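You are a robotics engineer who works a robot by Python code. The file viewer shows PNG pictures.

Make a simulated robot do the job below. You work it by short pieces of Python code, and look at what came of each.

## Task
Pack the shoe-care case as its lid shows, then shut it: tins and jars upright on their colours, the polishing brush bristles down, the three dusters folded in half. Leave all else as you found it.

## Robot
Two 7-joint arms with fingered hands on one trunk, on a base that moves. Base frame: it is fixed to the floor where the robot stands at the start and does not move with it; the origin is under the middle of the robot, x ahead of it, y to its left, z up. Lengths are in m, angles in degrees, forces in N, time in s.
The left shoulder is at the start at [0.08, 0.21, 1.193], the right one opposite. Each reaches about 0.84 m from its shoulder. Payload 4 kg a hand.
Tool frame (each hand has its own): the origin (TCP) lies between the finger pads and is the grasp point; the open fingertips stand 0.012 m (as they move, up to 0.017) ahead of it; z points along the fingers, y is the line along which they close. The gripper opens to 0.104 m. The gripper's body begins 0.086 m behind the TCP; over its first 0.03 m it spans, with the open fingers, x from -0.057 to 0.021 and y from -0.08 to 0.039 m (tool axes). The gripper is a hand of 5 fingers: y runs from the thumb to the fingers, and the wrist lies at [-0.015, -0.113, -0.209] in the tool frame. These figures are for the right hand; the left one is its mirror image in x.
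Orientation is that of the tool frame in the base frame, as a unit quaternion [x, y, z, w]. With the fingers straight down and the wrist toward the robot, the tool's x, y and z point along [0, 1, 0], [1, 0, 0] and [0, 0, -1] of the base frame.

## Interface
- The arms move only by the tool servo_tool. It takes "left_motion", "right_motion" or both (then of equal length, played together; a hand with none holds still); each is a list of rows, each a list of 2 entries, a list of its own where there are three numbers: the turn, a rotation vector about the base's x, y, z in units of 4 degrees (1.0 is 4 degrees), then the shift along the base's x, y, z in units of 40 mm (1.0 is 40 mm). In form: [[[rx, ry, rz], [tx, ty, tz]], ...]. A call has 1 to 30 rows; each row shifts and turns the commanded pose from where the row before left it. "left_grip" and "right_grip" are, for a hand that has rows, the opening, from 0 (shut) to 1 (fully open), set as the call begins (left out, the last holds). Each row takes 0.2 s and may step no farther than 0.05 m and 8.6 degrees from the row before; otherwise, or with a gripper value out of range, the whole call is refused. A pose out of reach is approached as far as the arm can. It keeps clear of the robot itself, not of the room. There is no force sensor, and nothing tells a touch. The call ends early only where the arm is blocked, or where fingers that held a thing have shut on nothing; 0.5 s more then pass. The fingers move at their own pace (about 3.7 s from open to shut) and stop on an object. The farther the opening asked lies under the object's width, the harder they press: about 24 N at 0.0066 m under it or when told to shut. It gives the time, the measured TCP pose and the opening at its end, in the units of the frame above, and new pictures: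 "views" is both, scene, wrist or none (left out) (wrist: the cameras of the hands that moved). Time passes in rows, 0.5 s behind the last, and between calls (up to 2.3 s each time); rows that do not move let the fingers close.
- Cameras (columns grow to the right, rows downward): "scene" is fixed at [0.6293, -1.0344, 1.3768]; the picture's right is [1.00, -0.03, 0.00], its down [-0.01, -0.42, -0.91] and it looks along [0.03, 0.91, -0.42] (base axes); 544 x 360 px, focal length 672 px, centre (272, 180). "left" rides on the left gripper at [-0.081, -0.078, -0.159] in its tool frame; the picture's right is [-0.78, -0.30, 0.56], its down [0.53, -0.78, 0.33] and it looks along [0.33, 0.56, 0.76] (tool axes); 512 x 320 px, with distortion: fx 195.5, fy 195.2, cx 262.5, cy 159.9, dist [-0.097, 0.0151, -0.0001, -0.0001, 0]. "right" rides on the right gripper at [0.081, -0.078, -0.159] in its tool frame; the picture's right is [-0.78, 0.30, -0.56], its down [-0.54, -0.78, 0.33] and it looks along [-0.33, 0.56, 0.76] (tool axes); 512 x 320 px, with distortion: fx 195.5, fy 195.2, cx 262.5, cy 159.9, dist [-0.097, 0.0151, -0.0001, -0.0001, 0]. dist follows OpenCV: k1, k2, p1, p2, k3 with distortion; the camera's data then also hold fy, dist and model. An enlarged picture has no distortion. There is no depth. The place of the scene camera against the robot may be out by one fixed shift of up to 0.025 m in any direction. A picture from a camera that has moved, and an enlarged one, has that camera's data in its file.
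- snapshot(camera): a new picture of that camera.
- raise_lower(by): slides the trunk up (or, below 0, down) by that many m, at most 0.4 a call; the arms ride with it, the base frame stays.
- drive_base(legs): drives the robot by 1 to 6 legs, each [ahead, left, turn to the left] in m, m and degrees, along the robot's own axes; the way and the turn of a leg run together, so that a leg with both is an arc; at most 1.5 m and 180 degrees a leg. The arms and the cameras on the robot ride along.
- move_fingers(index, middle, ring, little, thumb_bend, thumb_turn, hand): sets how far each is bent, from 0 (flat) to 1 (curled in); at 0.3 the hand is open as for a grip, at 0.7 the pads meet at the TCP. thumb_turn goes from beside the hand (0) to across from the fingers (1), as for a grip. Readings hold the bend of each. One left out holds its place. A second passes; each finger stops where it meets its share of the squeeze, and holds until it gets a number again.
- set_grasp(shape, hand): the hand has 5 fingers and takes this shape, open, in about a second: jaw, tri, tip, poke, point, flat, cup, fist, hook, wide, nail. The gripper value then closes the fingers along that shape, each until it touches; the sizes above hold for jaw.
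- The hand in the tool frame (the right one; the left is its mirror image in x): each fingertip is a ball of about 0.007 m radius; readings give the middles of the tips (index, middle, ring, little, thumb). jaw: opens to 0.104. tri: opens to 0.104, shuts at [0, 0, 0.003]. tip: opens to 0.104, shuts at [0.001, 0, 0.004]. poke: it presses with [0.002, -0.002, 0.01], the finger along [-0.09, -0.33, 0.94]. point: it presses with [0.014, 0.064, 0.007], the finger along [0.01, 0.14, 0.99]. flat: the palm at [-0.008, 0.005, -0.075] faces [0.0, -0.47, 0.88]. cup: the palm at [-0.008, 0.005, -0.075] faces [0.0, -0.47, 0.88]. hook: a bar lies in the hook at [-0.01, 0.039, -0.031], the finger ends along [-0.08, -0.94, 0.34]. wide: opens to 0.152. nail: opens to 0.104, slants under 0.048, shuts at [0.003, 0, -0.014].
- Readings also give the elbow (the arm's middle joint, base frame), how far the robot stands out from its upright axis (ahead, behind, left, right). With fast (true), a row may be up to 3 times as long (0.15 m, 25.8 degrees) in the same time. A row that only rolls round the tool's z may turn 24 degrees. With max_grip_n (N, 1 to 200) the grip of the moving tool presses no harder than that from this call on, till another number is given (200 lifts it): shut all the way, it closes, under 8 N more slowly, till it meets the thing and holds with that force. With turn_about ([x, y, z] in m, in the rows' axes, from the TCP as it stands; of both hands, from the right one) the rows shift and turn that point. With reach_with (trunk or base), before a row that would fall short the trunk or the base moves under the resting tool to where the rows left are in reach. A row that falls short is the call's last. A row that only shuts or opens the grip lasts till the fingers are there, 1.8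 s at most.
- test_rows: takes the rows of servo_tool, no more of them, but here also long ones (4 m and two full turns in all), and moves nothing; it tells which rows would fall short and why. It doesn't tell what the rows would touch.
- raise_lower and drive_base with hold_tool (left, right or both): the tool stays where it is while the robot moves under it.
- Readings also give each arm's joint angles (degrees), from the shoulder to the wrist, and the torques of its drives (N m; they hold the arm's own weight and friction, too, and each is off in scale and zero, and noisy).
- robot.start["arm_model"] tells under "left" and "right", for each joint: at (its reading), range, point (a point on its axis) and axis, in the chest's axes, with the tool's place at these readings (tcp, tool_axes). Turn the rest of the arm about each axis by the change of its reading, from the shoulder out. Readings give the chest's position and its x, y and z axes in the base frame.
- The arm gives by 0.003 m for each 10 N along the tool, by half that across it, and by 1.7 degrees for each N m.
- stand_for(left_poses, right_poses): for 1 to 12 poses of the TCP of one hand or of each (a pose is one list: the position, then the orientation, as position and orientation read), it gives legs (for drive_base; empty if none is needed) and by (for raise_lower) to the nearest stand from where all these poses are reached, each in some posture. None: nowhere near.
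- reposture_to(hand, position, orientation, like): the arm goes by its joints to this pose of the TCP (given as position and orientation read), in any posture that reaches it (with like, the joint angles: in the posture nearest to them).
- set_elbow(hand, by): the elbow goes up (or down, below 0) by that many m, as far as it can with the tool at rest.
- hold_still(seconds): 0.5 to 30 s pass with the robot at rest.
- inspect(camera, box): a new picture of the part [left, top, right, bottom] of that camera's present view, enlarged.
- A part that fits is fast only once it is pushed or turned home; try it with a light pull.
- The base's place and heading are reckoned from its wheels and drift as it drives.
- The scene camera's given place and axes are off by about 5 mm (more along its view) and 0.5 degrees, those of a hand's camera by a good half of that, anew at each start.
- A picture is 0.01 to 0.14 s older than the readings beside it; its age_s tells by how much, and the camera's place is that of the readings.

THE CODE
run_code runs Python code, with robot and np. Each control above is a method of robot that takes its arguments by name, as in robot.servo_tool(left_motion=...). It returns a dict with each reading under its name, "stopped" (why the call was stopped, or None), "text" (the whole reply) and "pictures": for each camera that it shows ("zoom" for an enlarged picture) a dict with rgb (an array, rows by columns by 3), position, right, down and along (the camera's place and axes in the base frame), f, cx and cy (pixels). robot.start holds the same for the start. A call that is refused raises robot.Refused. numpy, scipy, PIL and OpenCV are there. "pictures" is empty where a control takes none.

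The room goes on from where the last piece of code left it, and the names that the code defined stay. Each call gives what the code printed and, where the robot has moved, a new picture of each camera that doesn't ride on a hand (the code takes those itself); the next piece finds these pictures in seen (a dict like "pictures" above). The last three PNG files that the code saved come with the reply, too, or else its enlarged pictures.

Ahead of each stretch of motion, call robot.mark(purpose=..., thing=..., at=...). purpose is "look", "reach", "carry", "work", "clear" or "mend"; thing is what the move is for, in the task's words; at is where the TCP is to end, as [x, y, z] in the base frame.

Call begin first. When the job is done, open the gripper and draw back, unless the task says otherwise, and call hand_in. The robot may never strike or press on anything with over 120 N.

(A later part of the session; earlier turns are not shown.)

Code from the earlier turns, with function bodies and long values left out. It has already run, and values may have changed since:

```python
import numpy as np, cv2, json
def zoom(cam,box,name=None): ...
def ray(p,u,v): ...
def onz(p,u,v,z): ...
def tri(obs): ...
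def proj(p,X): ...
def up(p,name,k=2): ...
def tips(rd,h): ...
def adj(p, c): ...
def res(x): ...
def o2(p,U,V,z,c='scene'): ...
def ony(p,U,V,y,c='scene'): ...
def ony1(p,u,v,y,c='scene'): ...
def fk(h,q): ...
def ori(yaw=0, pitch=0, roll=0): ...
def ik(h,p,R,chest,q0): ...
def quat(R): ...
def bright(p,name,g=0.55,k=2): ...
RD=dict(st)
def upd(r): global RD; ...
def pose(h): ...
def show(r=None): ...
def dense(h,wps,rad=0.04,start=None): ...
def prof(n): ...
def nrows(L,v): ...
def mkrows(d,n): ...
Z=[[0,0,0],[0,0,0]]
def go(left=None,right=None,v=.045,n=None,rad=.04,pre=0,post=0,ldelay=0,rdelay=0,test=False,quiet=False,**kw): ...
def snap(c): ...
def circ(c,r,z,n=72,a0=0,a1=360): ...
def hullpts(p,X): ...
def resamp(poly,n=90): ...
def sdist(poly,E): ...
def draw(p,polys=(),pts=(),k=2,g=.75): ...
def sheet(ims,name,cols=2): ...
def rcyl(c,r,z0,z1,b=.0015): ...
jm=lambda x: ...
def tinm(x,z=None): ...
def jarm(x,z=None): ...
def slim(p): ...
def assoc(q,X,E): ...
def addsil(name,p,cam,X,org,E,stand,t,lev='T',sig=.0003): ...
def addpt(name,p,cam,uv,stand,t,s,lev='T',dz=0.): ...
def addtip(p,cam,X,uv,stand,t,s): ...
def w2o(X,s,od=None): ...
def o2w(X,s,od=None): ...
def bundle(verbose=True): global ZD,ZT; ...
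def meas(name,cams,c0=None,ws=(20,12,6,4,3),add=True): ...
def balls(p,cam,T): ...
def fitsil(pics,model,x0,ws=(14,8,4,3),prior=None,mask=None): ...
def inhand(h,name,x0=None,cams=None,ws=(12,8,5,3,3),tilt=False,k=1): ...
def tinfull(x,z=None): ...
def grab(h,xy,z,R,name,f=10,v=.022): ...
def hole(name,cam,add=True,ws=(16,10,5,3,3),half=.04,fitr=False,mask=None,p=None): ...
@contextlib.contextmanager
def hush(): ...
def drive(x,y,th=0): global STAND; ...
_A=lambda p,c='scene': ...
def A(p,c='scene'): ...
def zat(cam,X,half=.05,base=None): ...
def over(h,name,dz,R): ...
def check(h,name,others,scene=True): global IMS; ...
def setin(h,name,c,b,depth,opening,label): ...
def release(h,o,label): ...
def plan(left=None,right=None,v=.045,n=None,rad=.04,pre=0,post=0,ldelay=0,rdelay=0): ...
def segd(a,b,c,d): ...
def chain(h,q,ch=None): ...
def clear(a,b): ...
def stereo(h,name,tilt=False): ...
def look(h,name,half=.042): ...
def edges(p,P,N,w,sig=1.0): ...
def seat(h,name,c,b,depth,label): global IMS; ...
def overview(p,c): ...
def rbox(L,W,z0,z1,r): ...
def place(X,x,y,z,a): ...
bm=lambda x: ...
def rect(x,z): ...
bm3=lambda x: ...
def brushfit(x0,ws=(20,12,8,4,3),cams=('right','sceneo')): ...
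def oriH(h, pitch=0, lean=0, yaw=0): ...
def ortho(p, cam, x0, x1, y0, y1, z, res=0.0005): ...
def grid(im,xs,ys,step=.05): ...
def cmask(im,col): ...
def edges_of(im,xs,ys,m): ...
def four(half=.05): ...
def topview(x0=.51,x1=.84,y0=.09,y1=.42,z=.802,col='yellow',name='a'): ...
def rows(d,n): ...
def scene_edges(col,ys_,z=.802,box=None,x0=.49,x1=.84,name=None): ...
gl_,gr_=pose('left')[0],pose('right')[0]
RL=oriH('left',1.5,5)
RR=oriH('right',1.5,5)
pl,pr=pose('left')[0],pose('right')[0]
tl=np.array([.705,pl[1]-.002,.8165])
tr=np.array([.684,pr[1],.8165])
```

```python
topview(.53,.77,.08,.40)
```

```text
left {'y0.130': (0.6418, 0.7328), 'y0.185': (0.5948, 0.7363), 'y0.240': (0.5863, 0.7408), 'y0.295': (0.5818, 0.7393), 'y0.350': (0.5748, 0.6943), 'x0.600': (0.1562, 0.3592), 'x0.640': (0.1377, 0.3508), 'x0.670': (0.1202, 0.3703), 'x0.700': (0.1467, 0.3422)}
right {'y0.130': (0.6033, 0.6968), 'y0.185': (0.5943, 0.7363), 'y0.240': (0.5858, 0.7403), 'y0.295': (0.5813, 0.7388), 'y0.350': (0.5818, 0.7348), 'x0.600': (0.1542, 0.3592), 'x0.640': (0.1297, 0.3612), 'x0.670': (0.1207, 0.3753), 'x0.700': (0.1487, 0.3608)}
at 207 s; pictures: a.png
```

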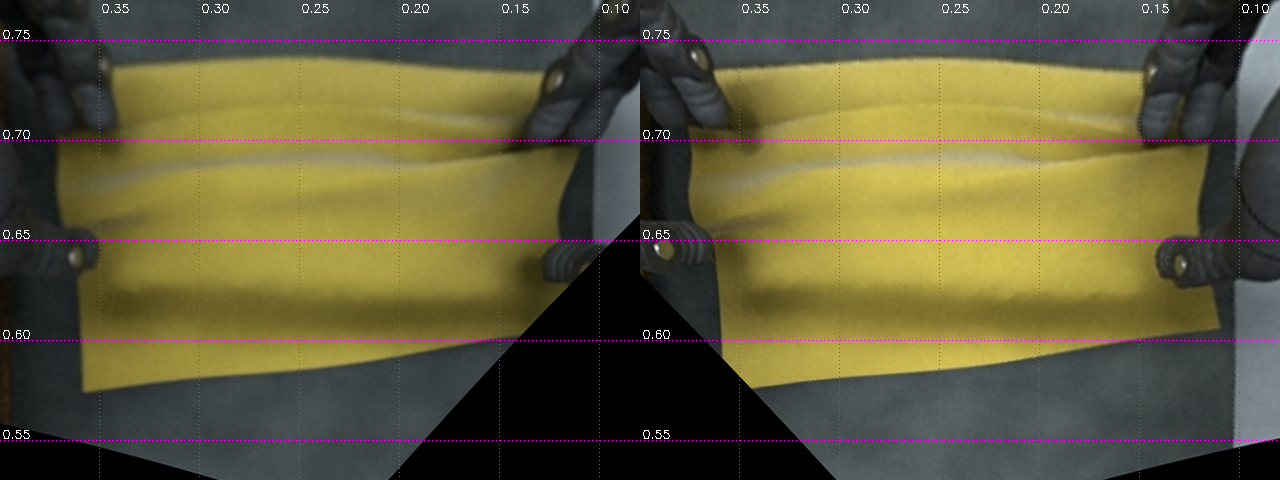

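```python
RL=oriH('left',1.5,5,4);RR=oriH('right',1.5,5,9)
gl=np.array([.610,.3335,.811]);gr=np.array([.636,.1417,.811])
w=dict(left=[(gl+[0,0,.02],RL),(gl,RL)],right=[(gr+[0,0,.02],RR),(gr,RR)])
tt=go(**w,test=True);assert 'every row' in tt['text']
robot.mark(purpose='reach',thing='yellow duster',at=gl.tolist())
go(**w,n=6,rad=.012)
robot.mark(purpose='work',thing='yellow duster',at=gl.tolist())
upd(robot.servo_tool(left_motion=[Z],right_motion=[Z],left_grip=.02,right_grip=.02,max_grip_n=18));show()
def pinches(name='b',half=.035):
    for h in('left','right'):print(h,RD[h+'_width'],np.array(RD[h+'_fingertips'])[[0,1,4]].tolist())
    gl_,gr_=pose('left')[0],pose('right')[0]
    sheet([draw(zat('right',gl_,half),k=1),draw(zat('left',gr_,half),k=1),draw(zat('left',gl_,half),k=1),draw(zat('right',gr_,half),k=1),draw(zat('sceneo',gr_+[0,-.01,0],half),k=1),draw(zat('sceneo',(gl_+gr_)/2-[0,0,.02],.12),k=1)],name,2)
pinches()
```

```text
3 rows: every row is in reach
left fingertips at the last pose, as now bent (base frame): [[0.637, 0.327, 0.809], [0.635, 0.344, 0.807], [0.6, 0.362, 0.865], [0.597, 0.374, 0.87], [0.583, 0.331, 0.808]]
right fingertips at the last pose, as now bent (base frame): [[0.66, 0.155, 0.808], [0.663, 0.137, 0.807], [0.632, 0.111, 0.863], [0.632, 0.099, 0.869], [0.609, 0.138, 0.807]]
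t 208.4 stopped None base [0.0999, 0.4513, 0.5] chest [0.1012, 0.4484, 1.1951]
  left [0.6095, 0.3331, 0.8132] ypr [ 4.1  1.3 -5.2] w 0.038 q [-6.1, 56.8, -82.1, 70.8, 18.2, -76.1, 87.4] elb [0.429, 0.654, 1.029]
  right [0.6355, 0.1415, 0.8132] ypr [8.9 1.8 4.6] w 0.0392 q [59.5, 28.8, -50.6, 86.2, 36.9, -67.7, -15.0] elb [0.235, 0.117, 0.926]
t 210.4 stopped stopped in row 1 (right hand): the held thing left the tool; the commanded pose is now the measured one base [0.1, 0.4513, 0.5] chest [0.1022, 0.4481, 1.1949]
  left [0.6104, 0.3333, 0.8123] ypr [ 4.1  1.3 -5.2] w 0.0076 q [-6.1, 56.8, -82.1, 70.8, 18.2, -76.1, 87.5] elb [0.429, 0.654, 1.028]
  right [0.6361, 0.1417, 0.8119] ypr [8.8 1.8 4.7] w 0.0044 q [59.6, 28.6, -50.7, 86.2, 36.8, -67.6, -15.0] elb [0.235, 0.118, 0.9261]
left 0.0076 [[-0.0069, 0.0067, 0.003], [0.0084, 0.0054, 0.0024], [0.0001, -0.0071, 0.0003]]
right 0.0044 [[0.0093, 0.0078, 0.0036], [-0.0091, 0.0055, 0.0032], [0.0011, -0.0079, 0.002]]
at 210 s; pictures: scene, b.png
```

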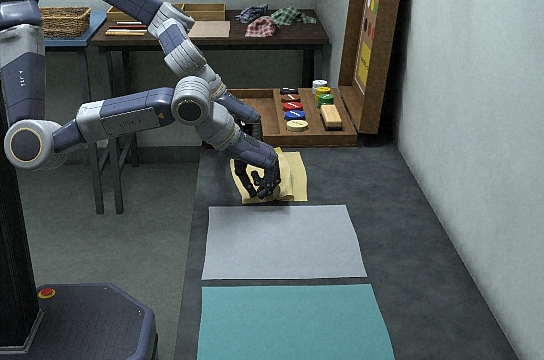

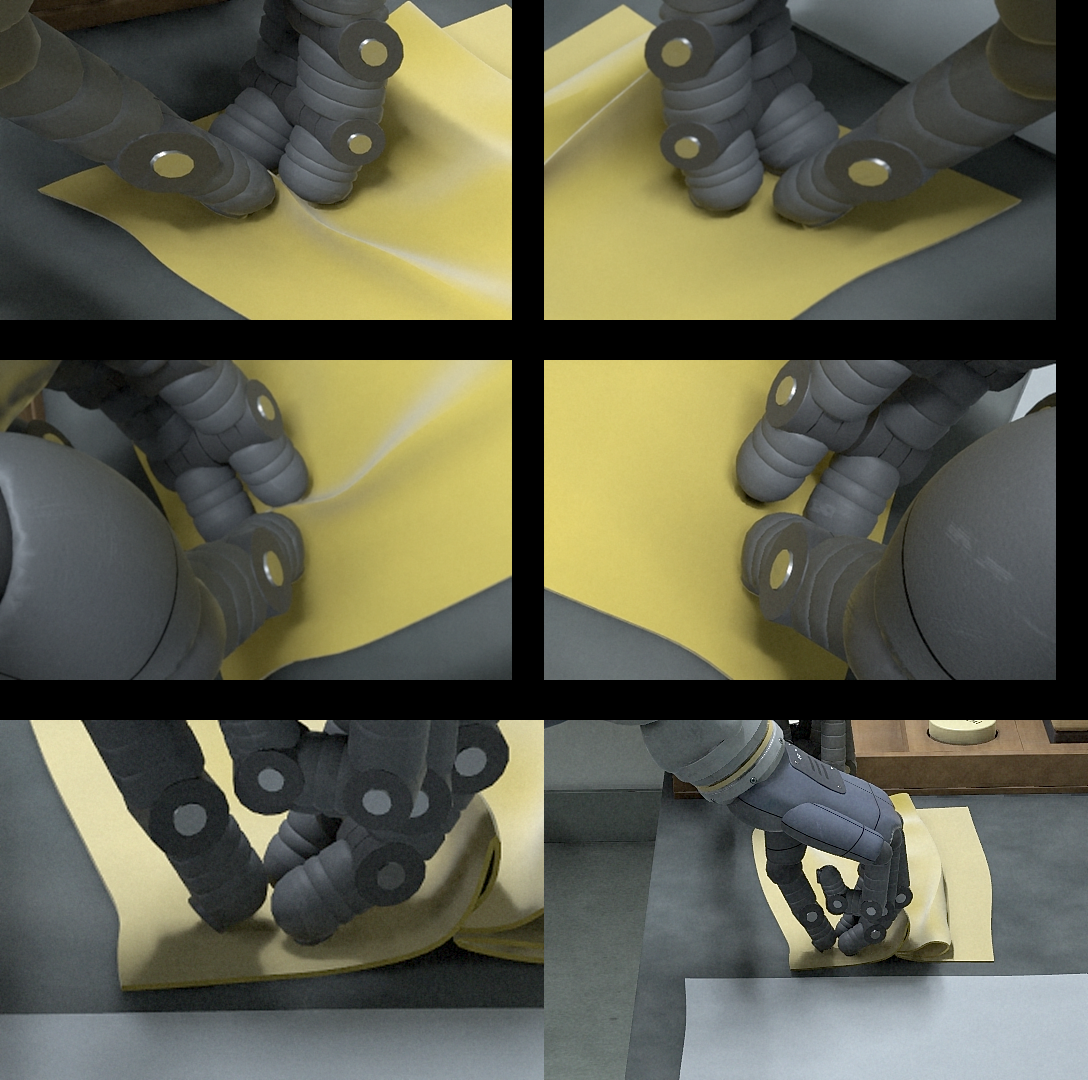

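```python
gl_,gr_=pose('left')[0],pose('right')[0]
robot.mark(purpose='carry',thing='yellow duster',at=(gl_+[0,0,.016]).round(3).tolist())
go(left=[gl_+[0,0,.016]],right=[gr_+[0,0,.016]],v=.008)
pinches()
```

```text
t 211.7 stopped None base [0.0998, 0.4513, 0.5] chest [0.1025, 0.4479, 1.1949]
  left [0.6106, 0.3334, 0.8278] ypr [ 4.1  1.2 -5.2] w 0.0 q [-5.7, 57.8, -81.0, 72.5, 19.1, -78.2, 86.4] elb [0.431, 0.655, 1.033]
  right [0.6366, 0.1417, 0.8276] ypr [8.9 1.7 4.7] w 0.0036 q [59.0, 30.1, -50.0, 87.8, 37.2, -70.0, -13.5] elb [0.239, 0.113, 0.929]
left 0.0 [[-0.0075, 0.0031, 0.0038], [0.0088, 0.0048, 0.0039], [-0.0001, -0.0073, 0.0019]]
right 0.0036 [[0.0093, 0.0078, 0.0036], [-0.0085, 0.008, 0.0036], [-0.0001, -0.0095, 0.0034]]
at 212 s; pictures: scene, b.png
```

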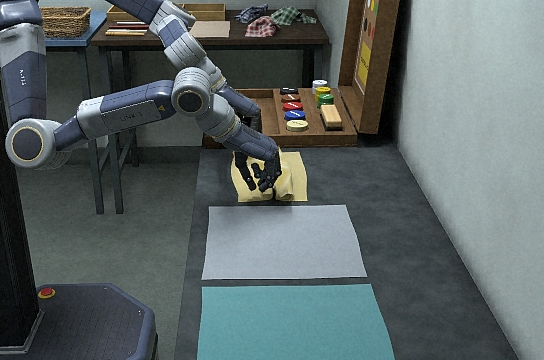

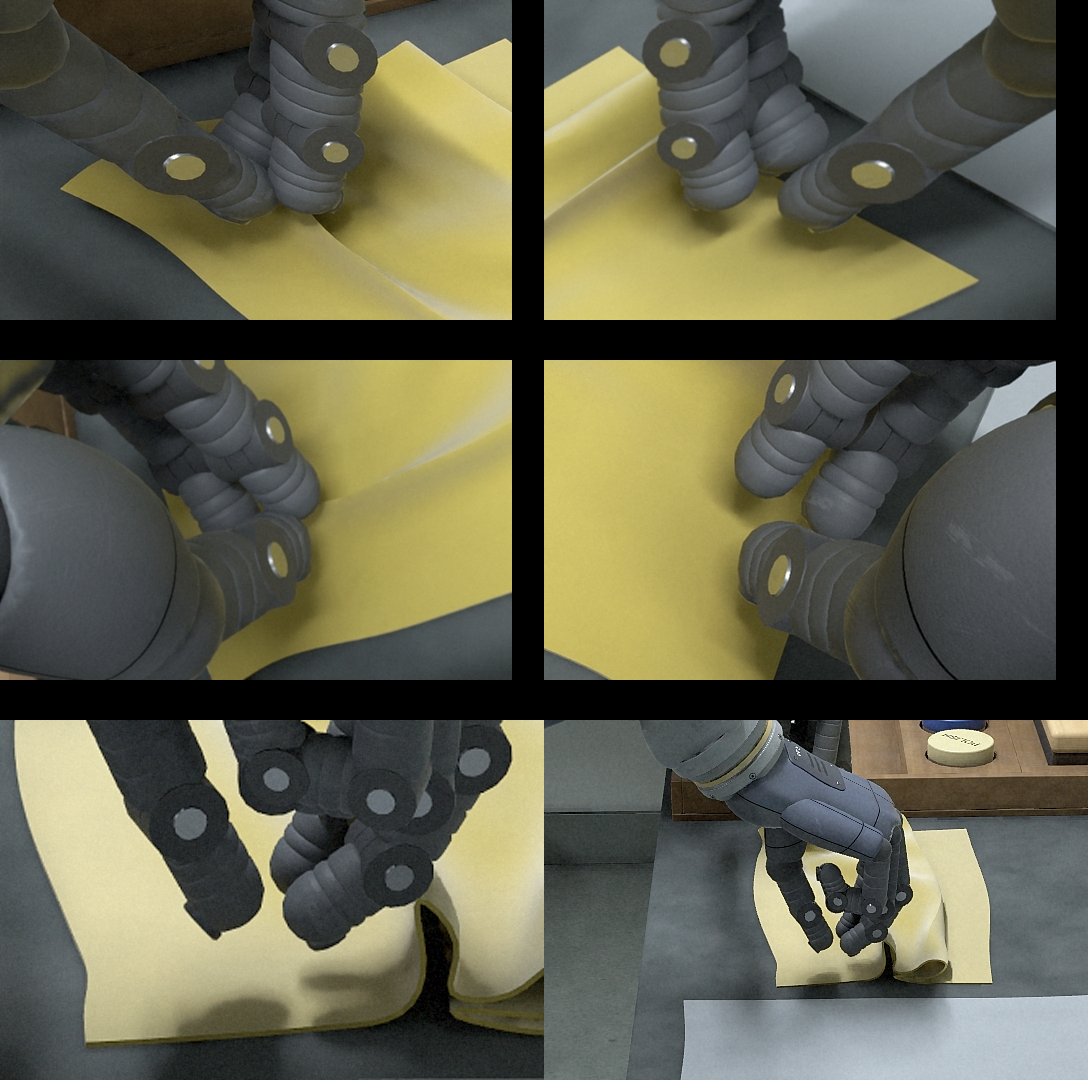

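```python
gl_,gr_=pose('left')[0],pose('right')[0]
sheet([draw(zat('right',gl_,.03)),draw(zat('left',gl_,.04))],'b',1)
topview(.53,.77,.08,.40)
zz=zat('sceneo',gl_+[-.015,0,-.01],.04);up(zz,'c')
```

```text
left {'y0.130': (0.5988, 0.7323), 'y0.185': (0.5928, 0.7358), 'y0.240': (0.5838, 0.7403), 'y0.295': (0.5818, 0.7388), 'y0.350': (0.5903, 0.7348), 'x0.600': (0.1222, 0.3358), 'x0.640': (0.1122, 0.3318), 'x0.670': (0.1477, 0.3428), 'x0.700': (0.1287, 0.3592)}
right {'y0.130': (0.5983, 0.6263), 'y0.185': (0.5928, 0.7353), 'y0.240': (0.5843, 0.7398), 'y0.295': (0.5823, 0.7383), 'y0.350': (0.5878, 0.7338), 'x0.600': (0.1217, 0.3372), 'x0.640': (0.1417, 0.3508), 'x0.670': (0.1532, 0.3698), 'x0.700': (0.1487, 0.3688)}
at 212 s; pictures: b.png, a.png, c.png
```

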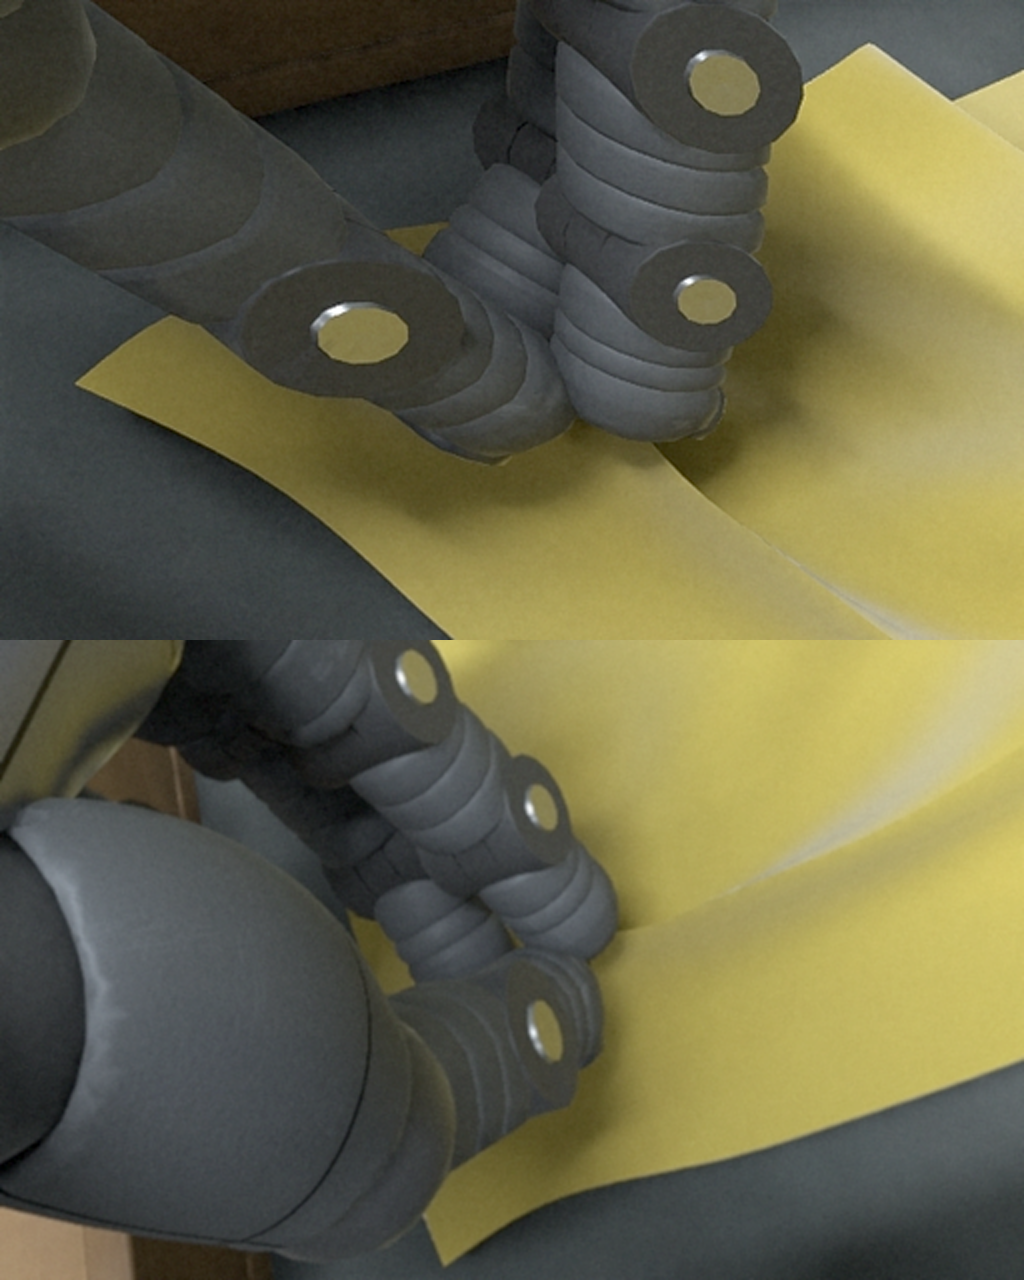

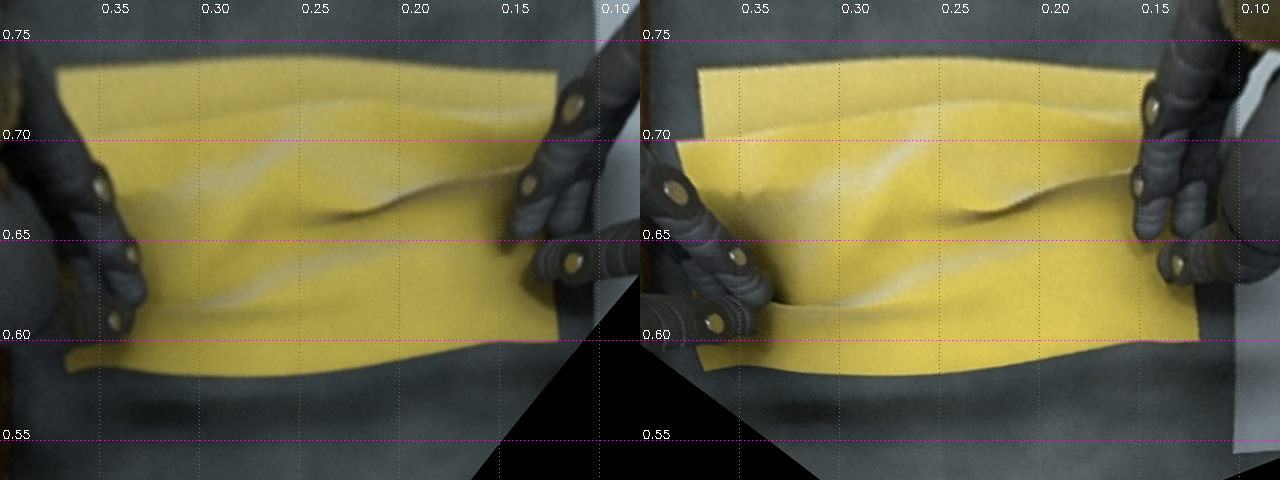

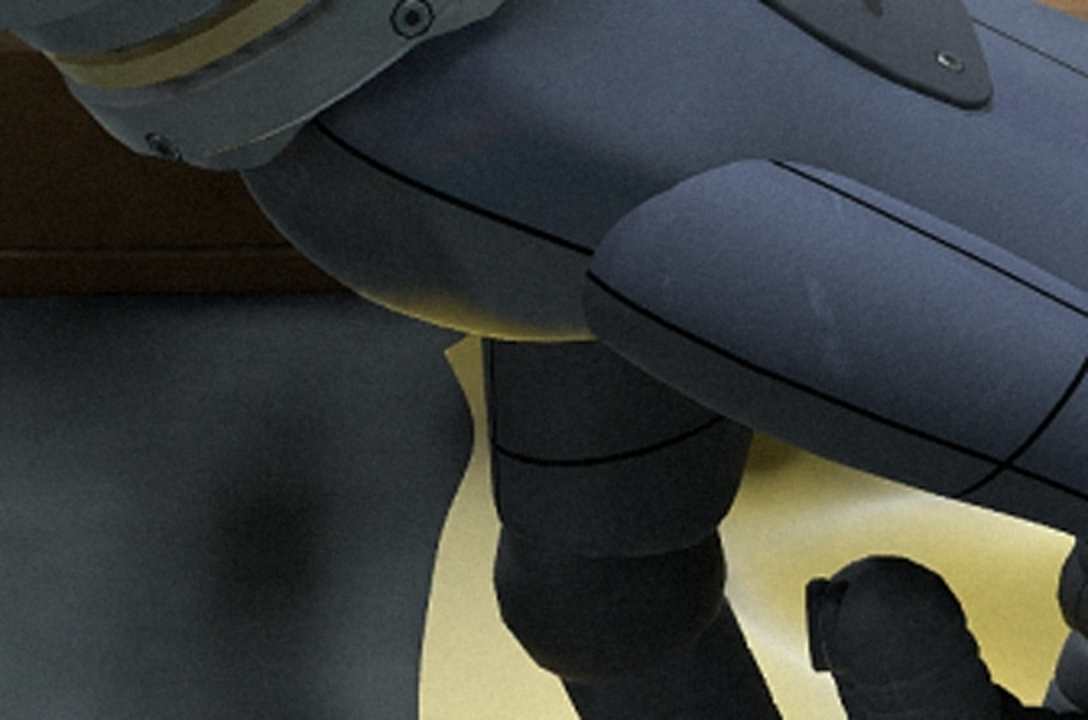

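```python
RR=oriH('right',4,4.5,2);gr=np.array([.6365,.1475,.8112])
w=[(gr+[0,0,.014],RR),(gr,RR)]
tt=go(right=w,test=True);assert 'every row' in tt['text']
robot.mark(purpose='mend',thing='yellow duster',at=gr.tolist())
go(right=w,n=4,pre=5,rad=.008,right_grip=.385)
print(tips(RD,'right')[[0,1,4]].round(4).tolist())
def gather(hs,dx=.012,dp=3.,dz=-.0005,n=6,post=2,f=18,grip=.02):
    kw={}
    for h in hs:
        R_=pose(h)[1];ax=R_[:,0]*-1;fw=R_[:,1].copy();fw[2]=0;fw/=np.linalg.norm(fw)
        d=(dx[h] if isinstance(dx,dict) else dx)*fw+[0,0,dz]
        kw[h+'_motion']=[[list(map(float,ax*dp/4/n)),list(map(float,d/.04/n))]]*n+[Z]*post;kw[h+'_grip']=grip
    upd(robot.servo_tool(**kw,max_grip_n=f));show()
robot.mark(purpose='work',thing='yellow duster',at=(gr+[.012,0,0]).tolist())
gather(['right'])
pinches()
```

```text
2 rows: every row is in reach
right fingertips at the last pose, as now bent (base frame): [[0.644, 0.157, 0.809], [0.645, 0.14, 0.807], [0.626, 0.119, 0.864], [0.625, 0.106, 0.87], [0.627, 0.147, 0.808]]
t 214.5 stopped None base [0.0999, 0.4513, 0.5] chest [0.1015, 0.4484, 1.195]
  left [0.6097, 0.3329, 0.8283] ypr [ 4.1  1.2 -5.2] w 0.0 q [-5.9, 57.8, -80.9, 72.4, 19.1, -78.2, 86.5] elb [0.431, 0.654, 1.033]
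  right [0.6356, 0.147, 0.8141] ypr [1.7 4.  4.7] w 0.0404 q [59.4, 24.0, -50.2, 90.3, 28.8, -65.2, -7.5] elb [0.224, 0.137, 0.916]
[[0.6632, 0.1575, 0.813], [0.6632, 0.1412, 0.8114], [0.6076, 0.1466, 0.8091]]
t 216.6 stopped None base [0.0999, 0.4513, 0.5] chest [0.1024, 0.4481, 1.1947]
  left [0.6109, 0.3329, 0.8276] ypr [ 4.1  1.2 -5.2] w 0.0 q [-5.9, 57.9, -80.9, 72.3, 19.2, -78.1, 86.4] elb [0.432, 0.654, 1.033]
  right [0.6486, 0.1481, 0.8121] ypr [1.7 6.9 4.4] w 0.0144 q [58.7, 23.6, -49.9, 89.0, 28.7, -61.0, -8.3] elb [0.224, 0.139, 0.915]
left 0.0 [[-0.008, 0.0036, 0.0041], [0.007, 0.0041, 0.0039], [-0.0011, -0.0088, 0.0034]]
right 0.0144 [[0.0068, -0.0007, 0.0001], [-0.0102, 0.0022, -0.0003], [0.0014, -0.0144, -0.0002]]
at 217 s; pictures: scene, b.png
```

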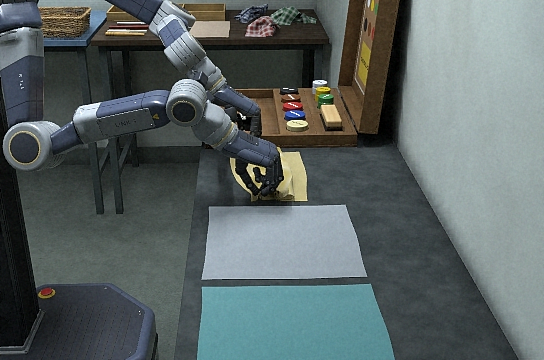

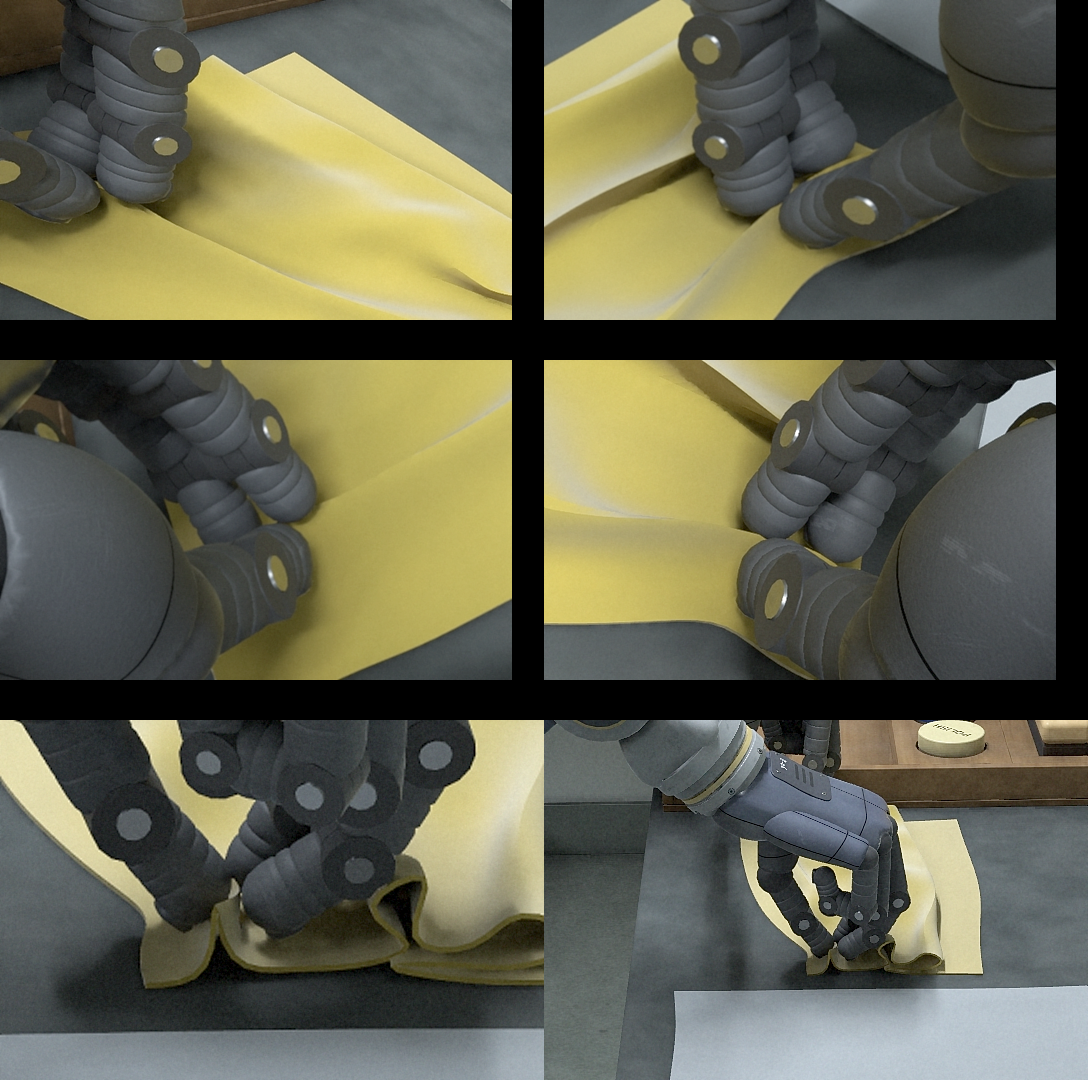

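```python
RL=oriH('left',3,5,0);RR=oriH('right',4,5,0)
pl,pr=pose('left')[0],pose('right')[0]
robot.mark(purpose='carry',thing='yellow duster',at=[.63,.337,1.09])
go(left=[((.628,.336,.875),RL)],right=[(pr+[-.003,0,.02],oriH('right',6,4.5,1)),((.634,.144,.872),RR)],n=7)
pinches(half=.045)
```

```text
t 218.7 stopped None base [0.0999, 0.4513, 0.5] chest [0.1025, 0.4479, 1.1947]
  left [0.628, 0.3366, 0.8758] ypr [ 0.1  2.8 -5. ] w 0.0 q [-3.4, 62.7, -79.2, 75.8, 22.9, -79.2, 80.1] elb [0.444, 0.664, 1.054]
  right [0.6334, 0.1441, 0.8709] ypr [0.2 4.2 5.3] w 0.0016 q [58.5, 29.3, -48.4, 96.7, 30.5, -74.0, -1.2] elb [0.239, 0.117, 0.927]
left 0.0 [[-0.008, 0.0036, 0.0041], [0.007, 0.0041, 0.0039], [-0.0011, -0.0088, 0.0034]]
right 0.0016 [[0.0087, 0.0037, 0.0029], [-0.009, 0.0042, 0.0032], [0.0001, -0.0119, 0.0031]]
at 219 s; pictures: scene, b.png
```

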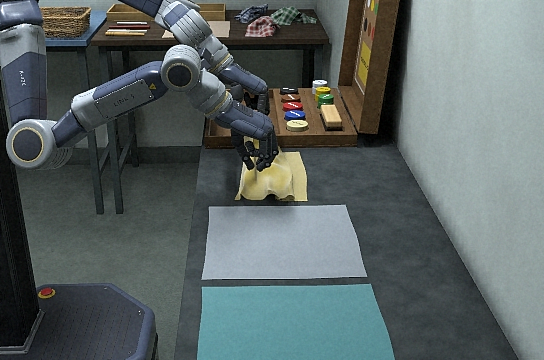

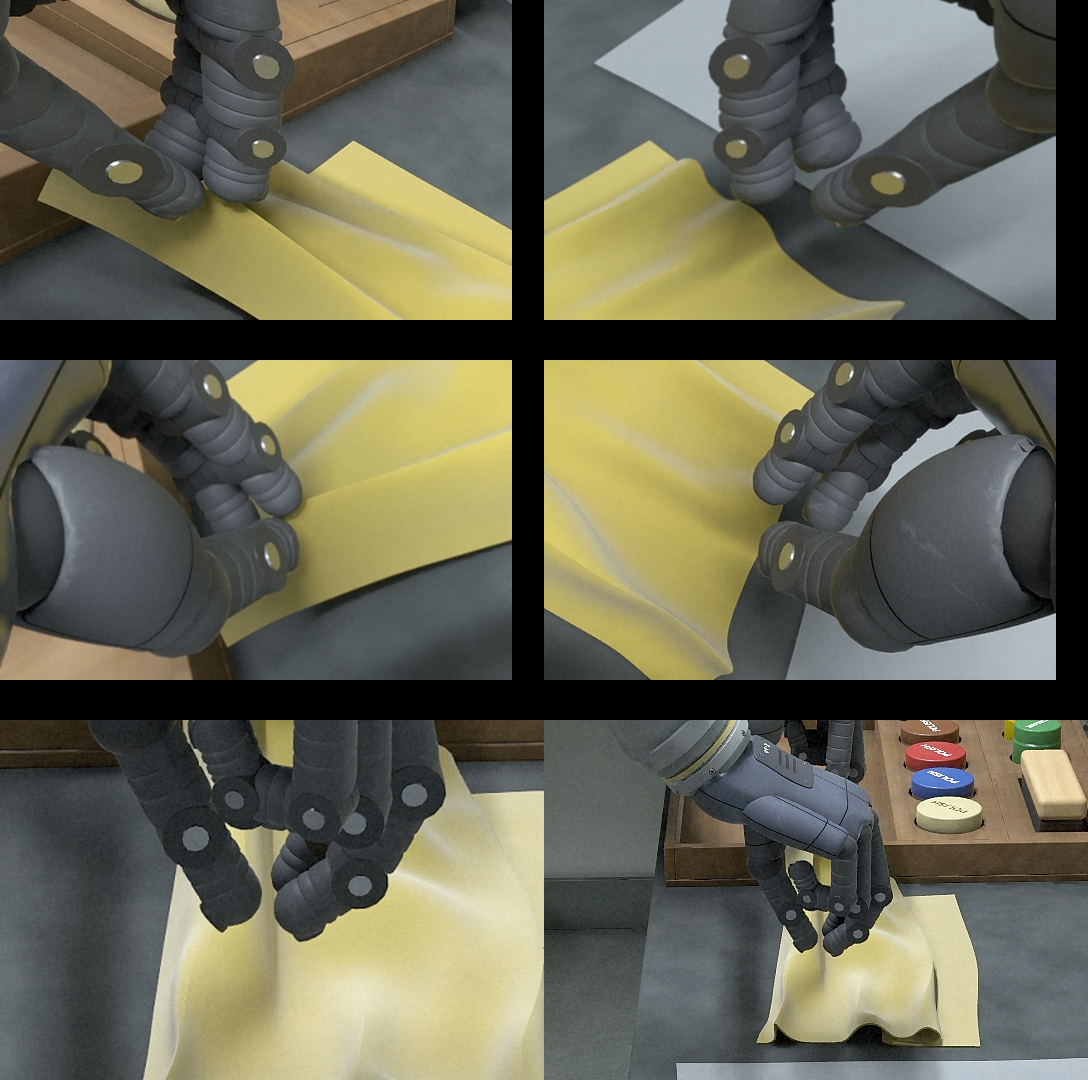

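```python
show()
topview(.53,.77,.08,.40,col=None)
zz=zat('sceneo',[.65,.16,.82],.07);up(zz,'b')
sheet([draw(snap('left')),draw(snap('right'))],'c',1)
```

```text
t 218.7 stopped None base [0.0999, 0.4513, 0.5] chest [0.1025, 0.4479, 1.1947]
  left [0.628, 0.3366, 0.8758] ypr [ 0.1  2.8 -5. ] w 0.0 q [-3.4, 62.7, -79.2, 75.8, 22.9, -79.2, 80.1] elb [0.444, 0.664, 1.054]
  right [0.6334, 0.1441, 0.8709] ypr [0.2 4.2 5.3] w 0.0016 q [58.5, 29.3, -48.4, 96.7, 30.5, -74.0, -1.2] elb [0.239, 0.117, 0.927]
at 219 s; pictures: a.png, b.png, c.png
```

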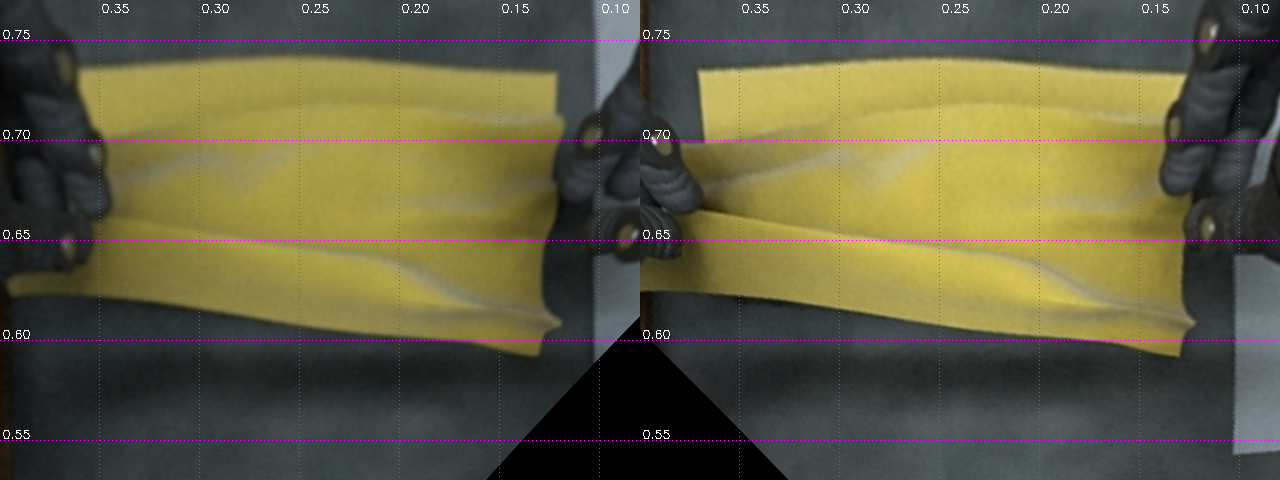

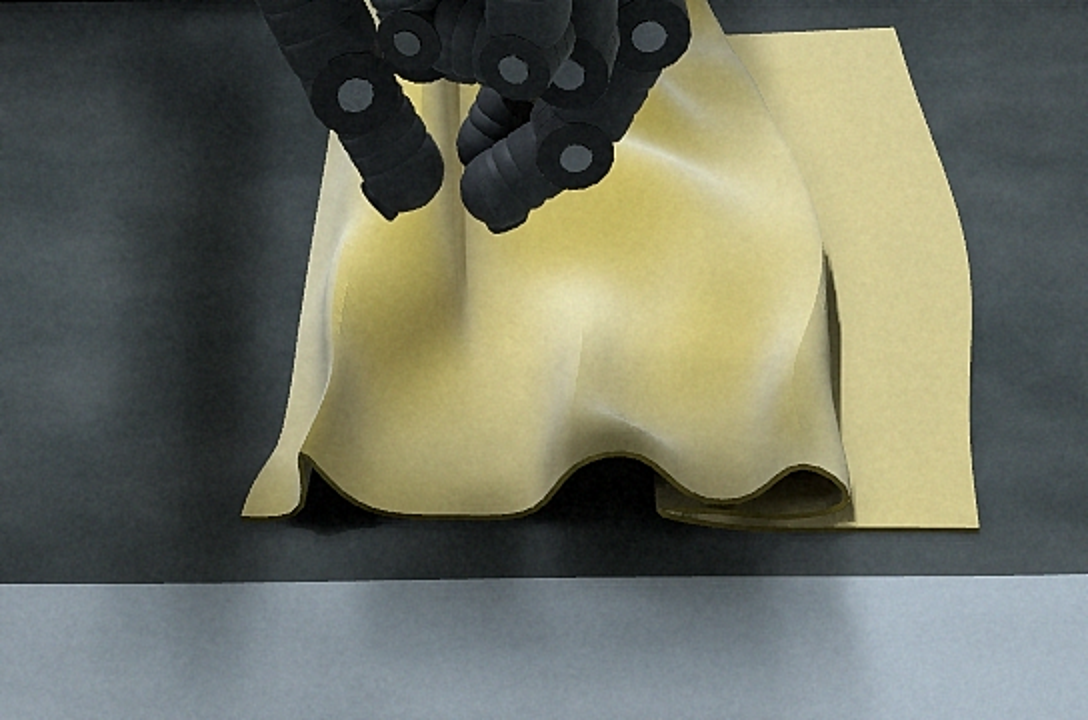

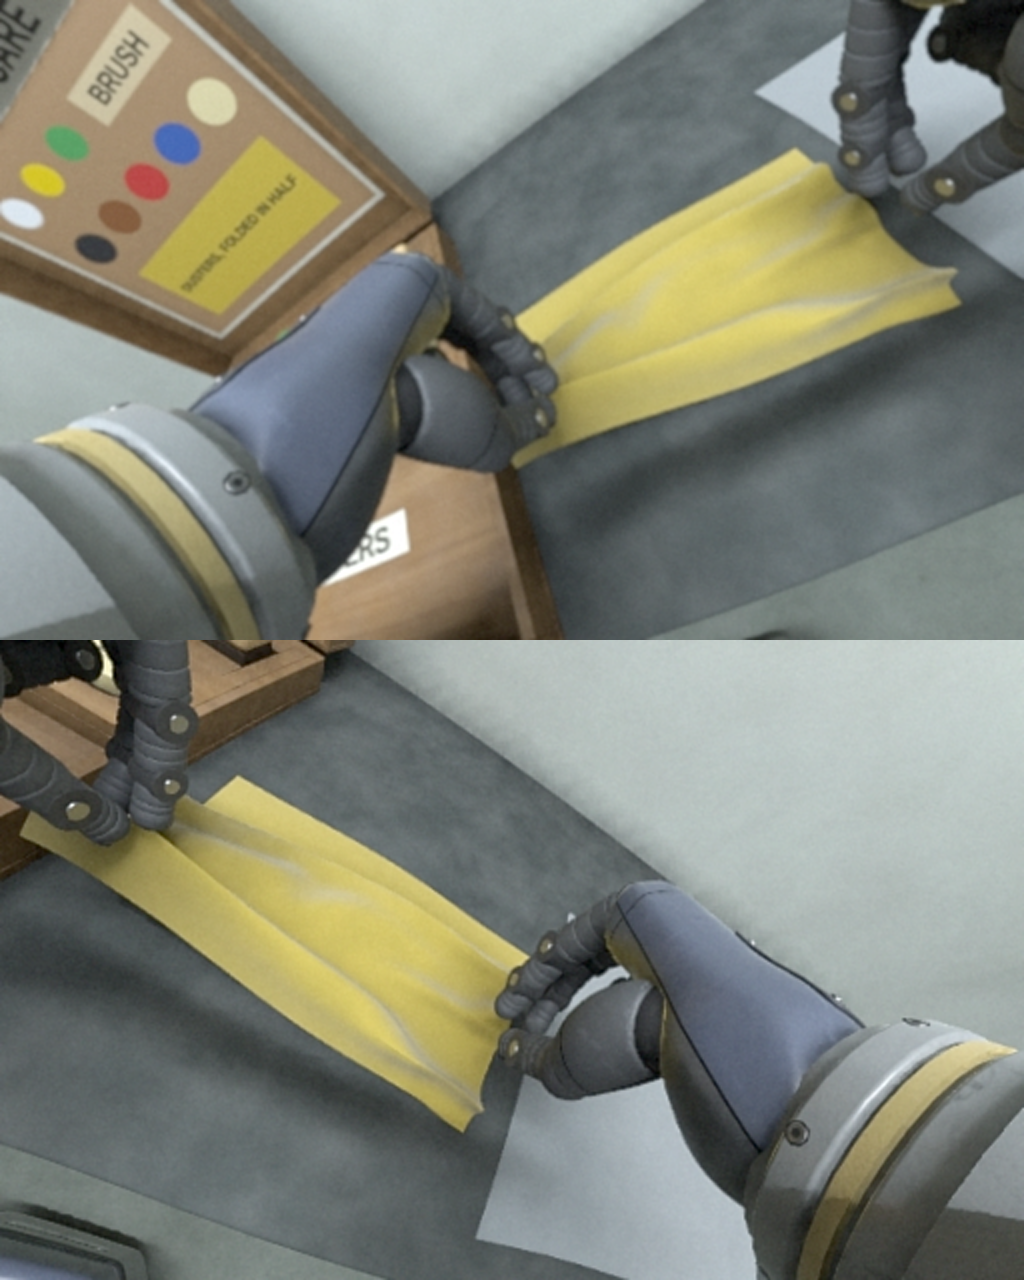

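```python
RR=oriH('right',4,4.5,0);gr=np.array([.6235,.1565,.8114])
w=[(gr+[0,0,.022],RR),(gr,RR)]
tt=go(right=w,test=True);assert 'every row' in tt['text']
robot.mark(purpose='mend',thing='yellow duster',at=gr.tolist())
go(right=w,n=7,pre=1,rad=.012,right_grip=.36)
print(tips(RD,'right')[[0,1,4]].round(4).tolist())
robot.mark(purpose='work',thing='yellow duster',at=(gr+[.006,0,0]).tolist())
gather(['right'],dx=.006,dp=2.,dz=0,post=4,f=16,grip=0)
pinches()
```

```text
3 rows: every row is in reach
right fingertips at the last pose, as now bent (base frame): [[0.632, 0.165, 0.808], [0.632, 0.147, 0.808], [0.613, 0.127, 0.865], [0.611, 0.115, 0.87], [0.614, 0.156, 0.807]]
t 221.4 stopped None base [0.0999, 0.4513, 0.5] chest [0.1018, 0.4484, 1.1948]
  left [0.6274, 0.3367, 0.876] ypr [ 0.1  2.9 -4.9] w 0.0 q [-3.5, 62.7, -79.2, 75.7, 22.9, -79.1, 80.1] elb [0.444, 0.664, 1.054]
  right [0.6235, 0.1566, 0.8136] ypr [-0.2  4.1  4.4] w 0.0376 q [60.2, 20.1, -50.5, 94.3, 24.4, -66.1, -5.5] elb [0.213, 0.153, 0.909]
[[0.6493, 0.1659, 0.8123], [0.6498, 0.1474, 0.8116], [0.5984, 0.1568, 0.8084]]
t 223.9 stopped None base [0.0999, 0.4513, 0.5] chest [0.1013, 0.4484, 1.1947]
  left [0.6276, 0.3368, 0.8758] ypr [ 0.1  2.9 -5. ] w 0.0 q [-3.5, 62.7, -79.2, 75.6, 22.9, -79.0, 80.0] elb [0.444, 0.664, 1.054]
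  right [0.6294, 0.156, 0.8146] ypr [-0.2  6.   3.9] w 0.0 q [60.1, 19.6, -50.4, 94.0, 24.0, -63.7, -6.1] elb [0.212, 0.1551, 0.908]
left 0.0 [[-0.008, 0.0036, 0.0041], [0.007, 0.0041, 0.0039], [-0.0011, -0.0088, 0.0034]]
right 0.0 [[0.01, -0.0007, 0.0023], [-0.0086, 0.0014, 0.0054], [-0.0005, -0.0137, 0.0046]]
at 224 s; pictures: scene, b.png
```

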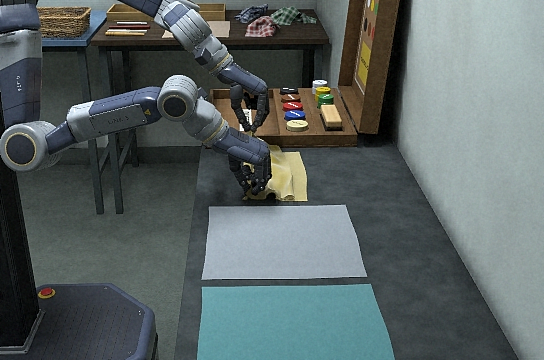

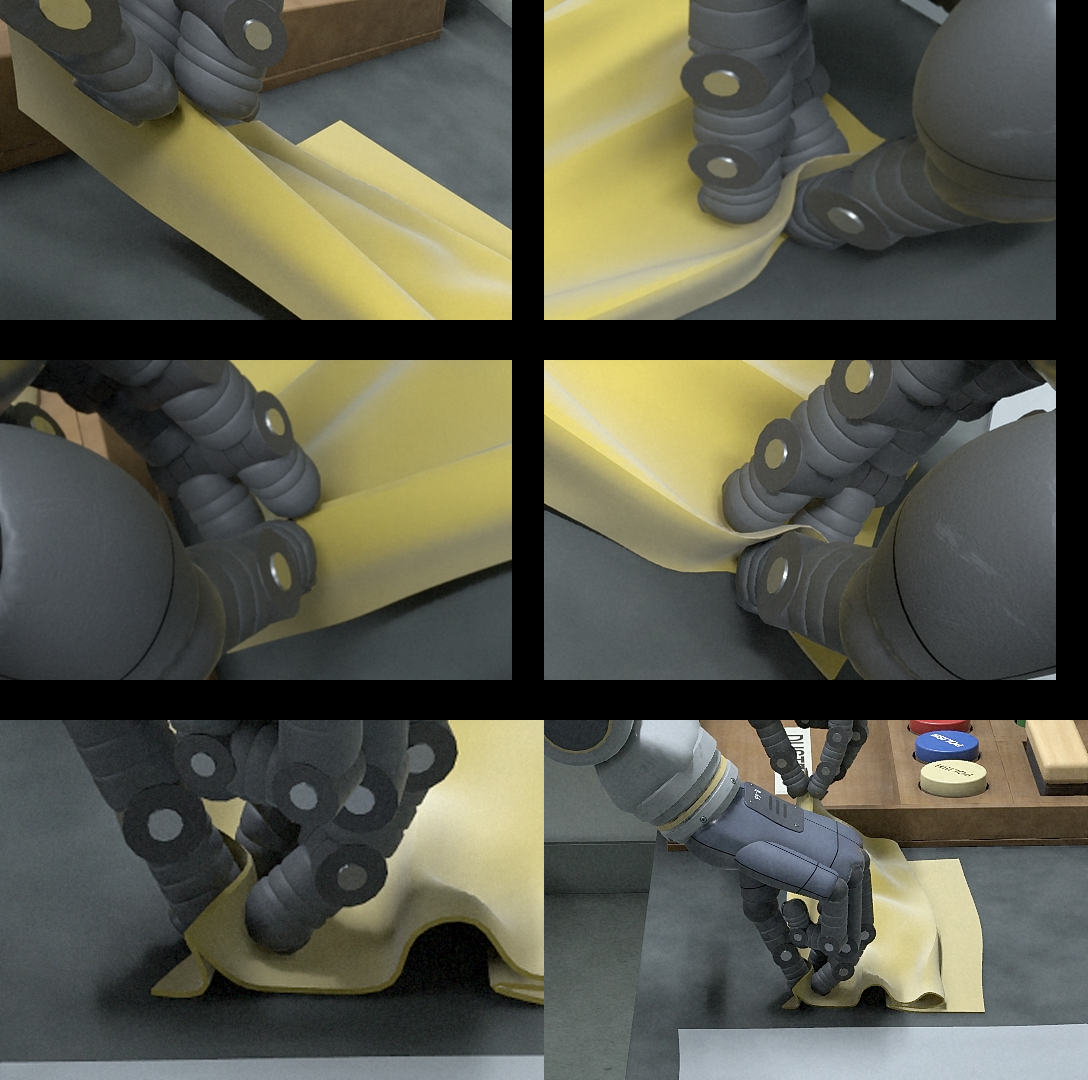

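```python
RL=oriH('left',3,5,0);RR=oriH('right',4,5,0)
pl,pr=pose('left')[0],pose('right')[0]
robot.mark(purpose='carry',thing='yellow duster',at=[.64,.337,1.09])
go(left=[((.633,.337,.92),RL)],right=[(pr+[0,0,.03],oriH('right',5.5,4.2,0)),((.638,.145,.92),RR)],n=8)
pinches(half=.045)
```

```text
t 226.3 stopped None base [0.0999, 0.4513, 0.5] chest [0.1027, 0.4479, 1.1951]
  left [0.6336, 0.3363, 0.9202] ypr [-0.3  3.3 -4.9] w 0.0 q [-3.6, 66.6, -75.6, 77.7, 25.8, -83.2, 76.9] elb [0.452, 0.663, 1.071]
  right [0.6383, 0.1457, 0.917] ypr [-0.3  4.   5.2] w 0.0 q [55.3, 35.7, -45.9, 99.1, 32.4, -80.6, 4.1] elb [0.262, 0.097, 0.943]
left 0.0 [[-0.008, 0.0036, 0.0041], [0.007, 0.0041, 0.0039], [-0.0011, -0.0088, 0.0034]]
right 0.0 [[0.0065, 0.0, 0.0023], [-0.0075, 0.0005, 0.004], [-0.0001, -0.0118, 0.0033]]
at 227 s; pictures: scene, b.png
```

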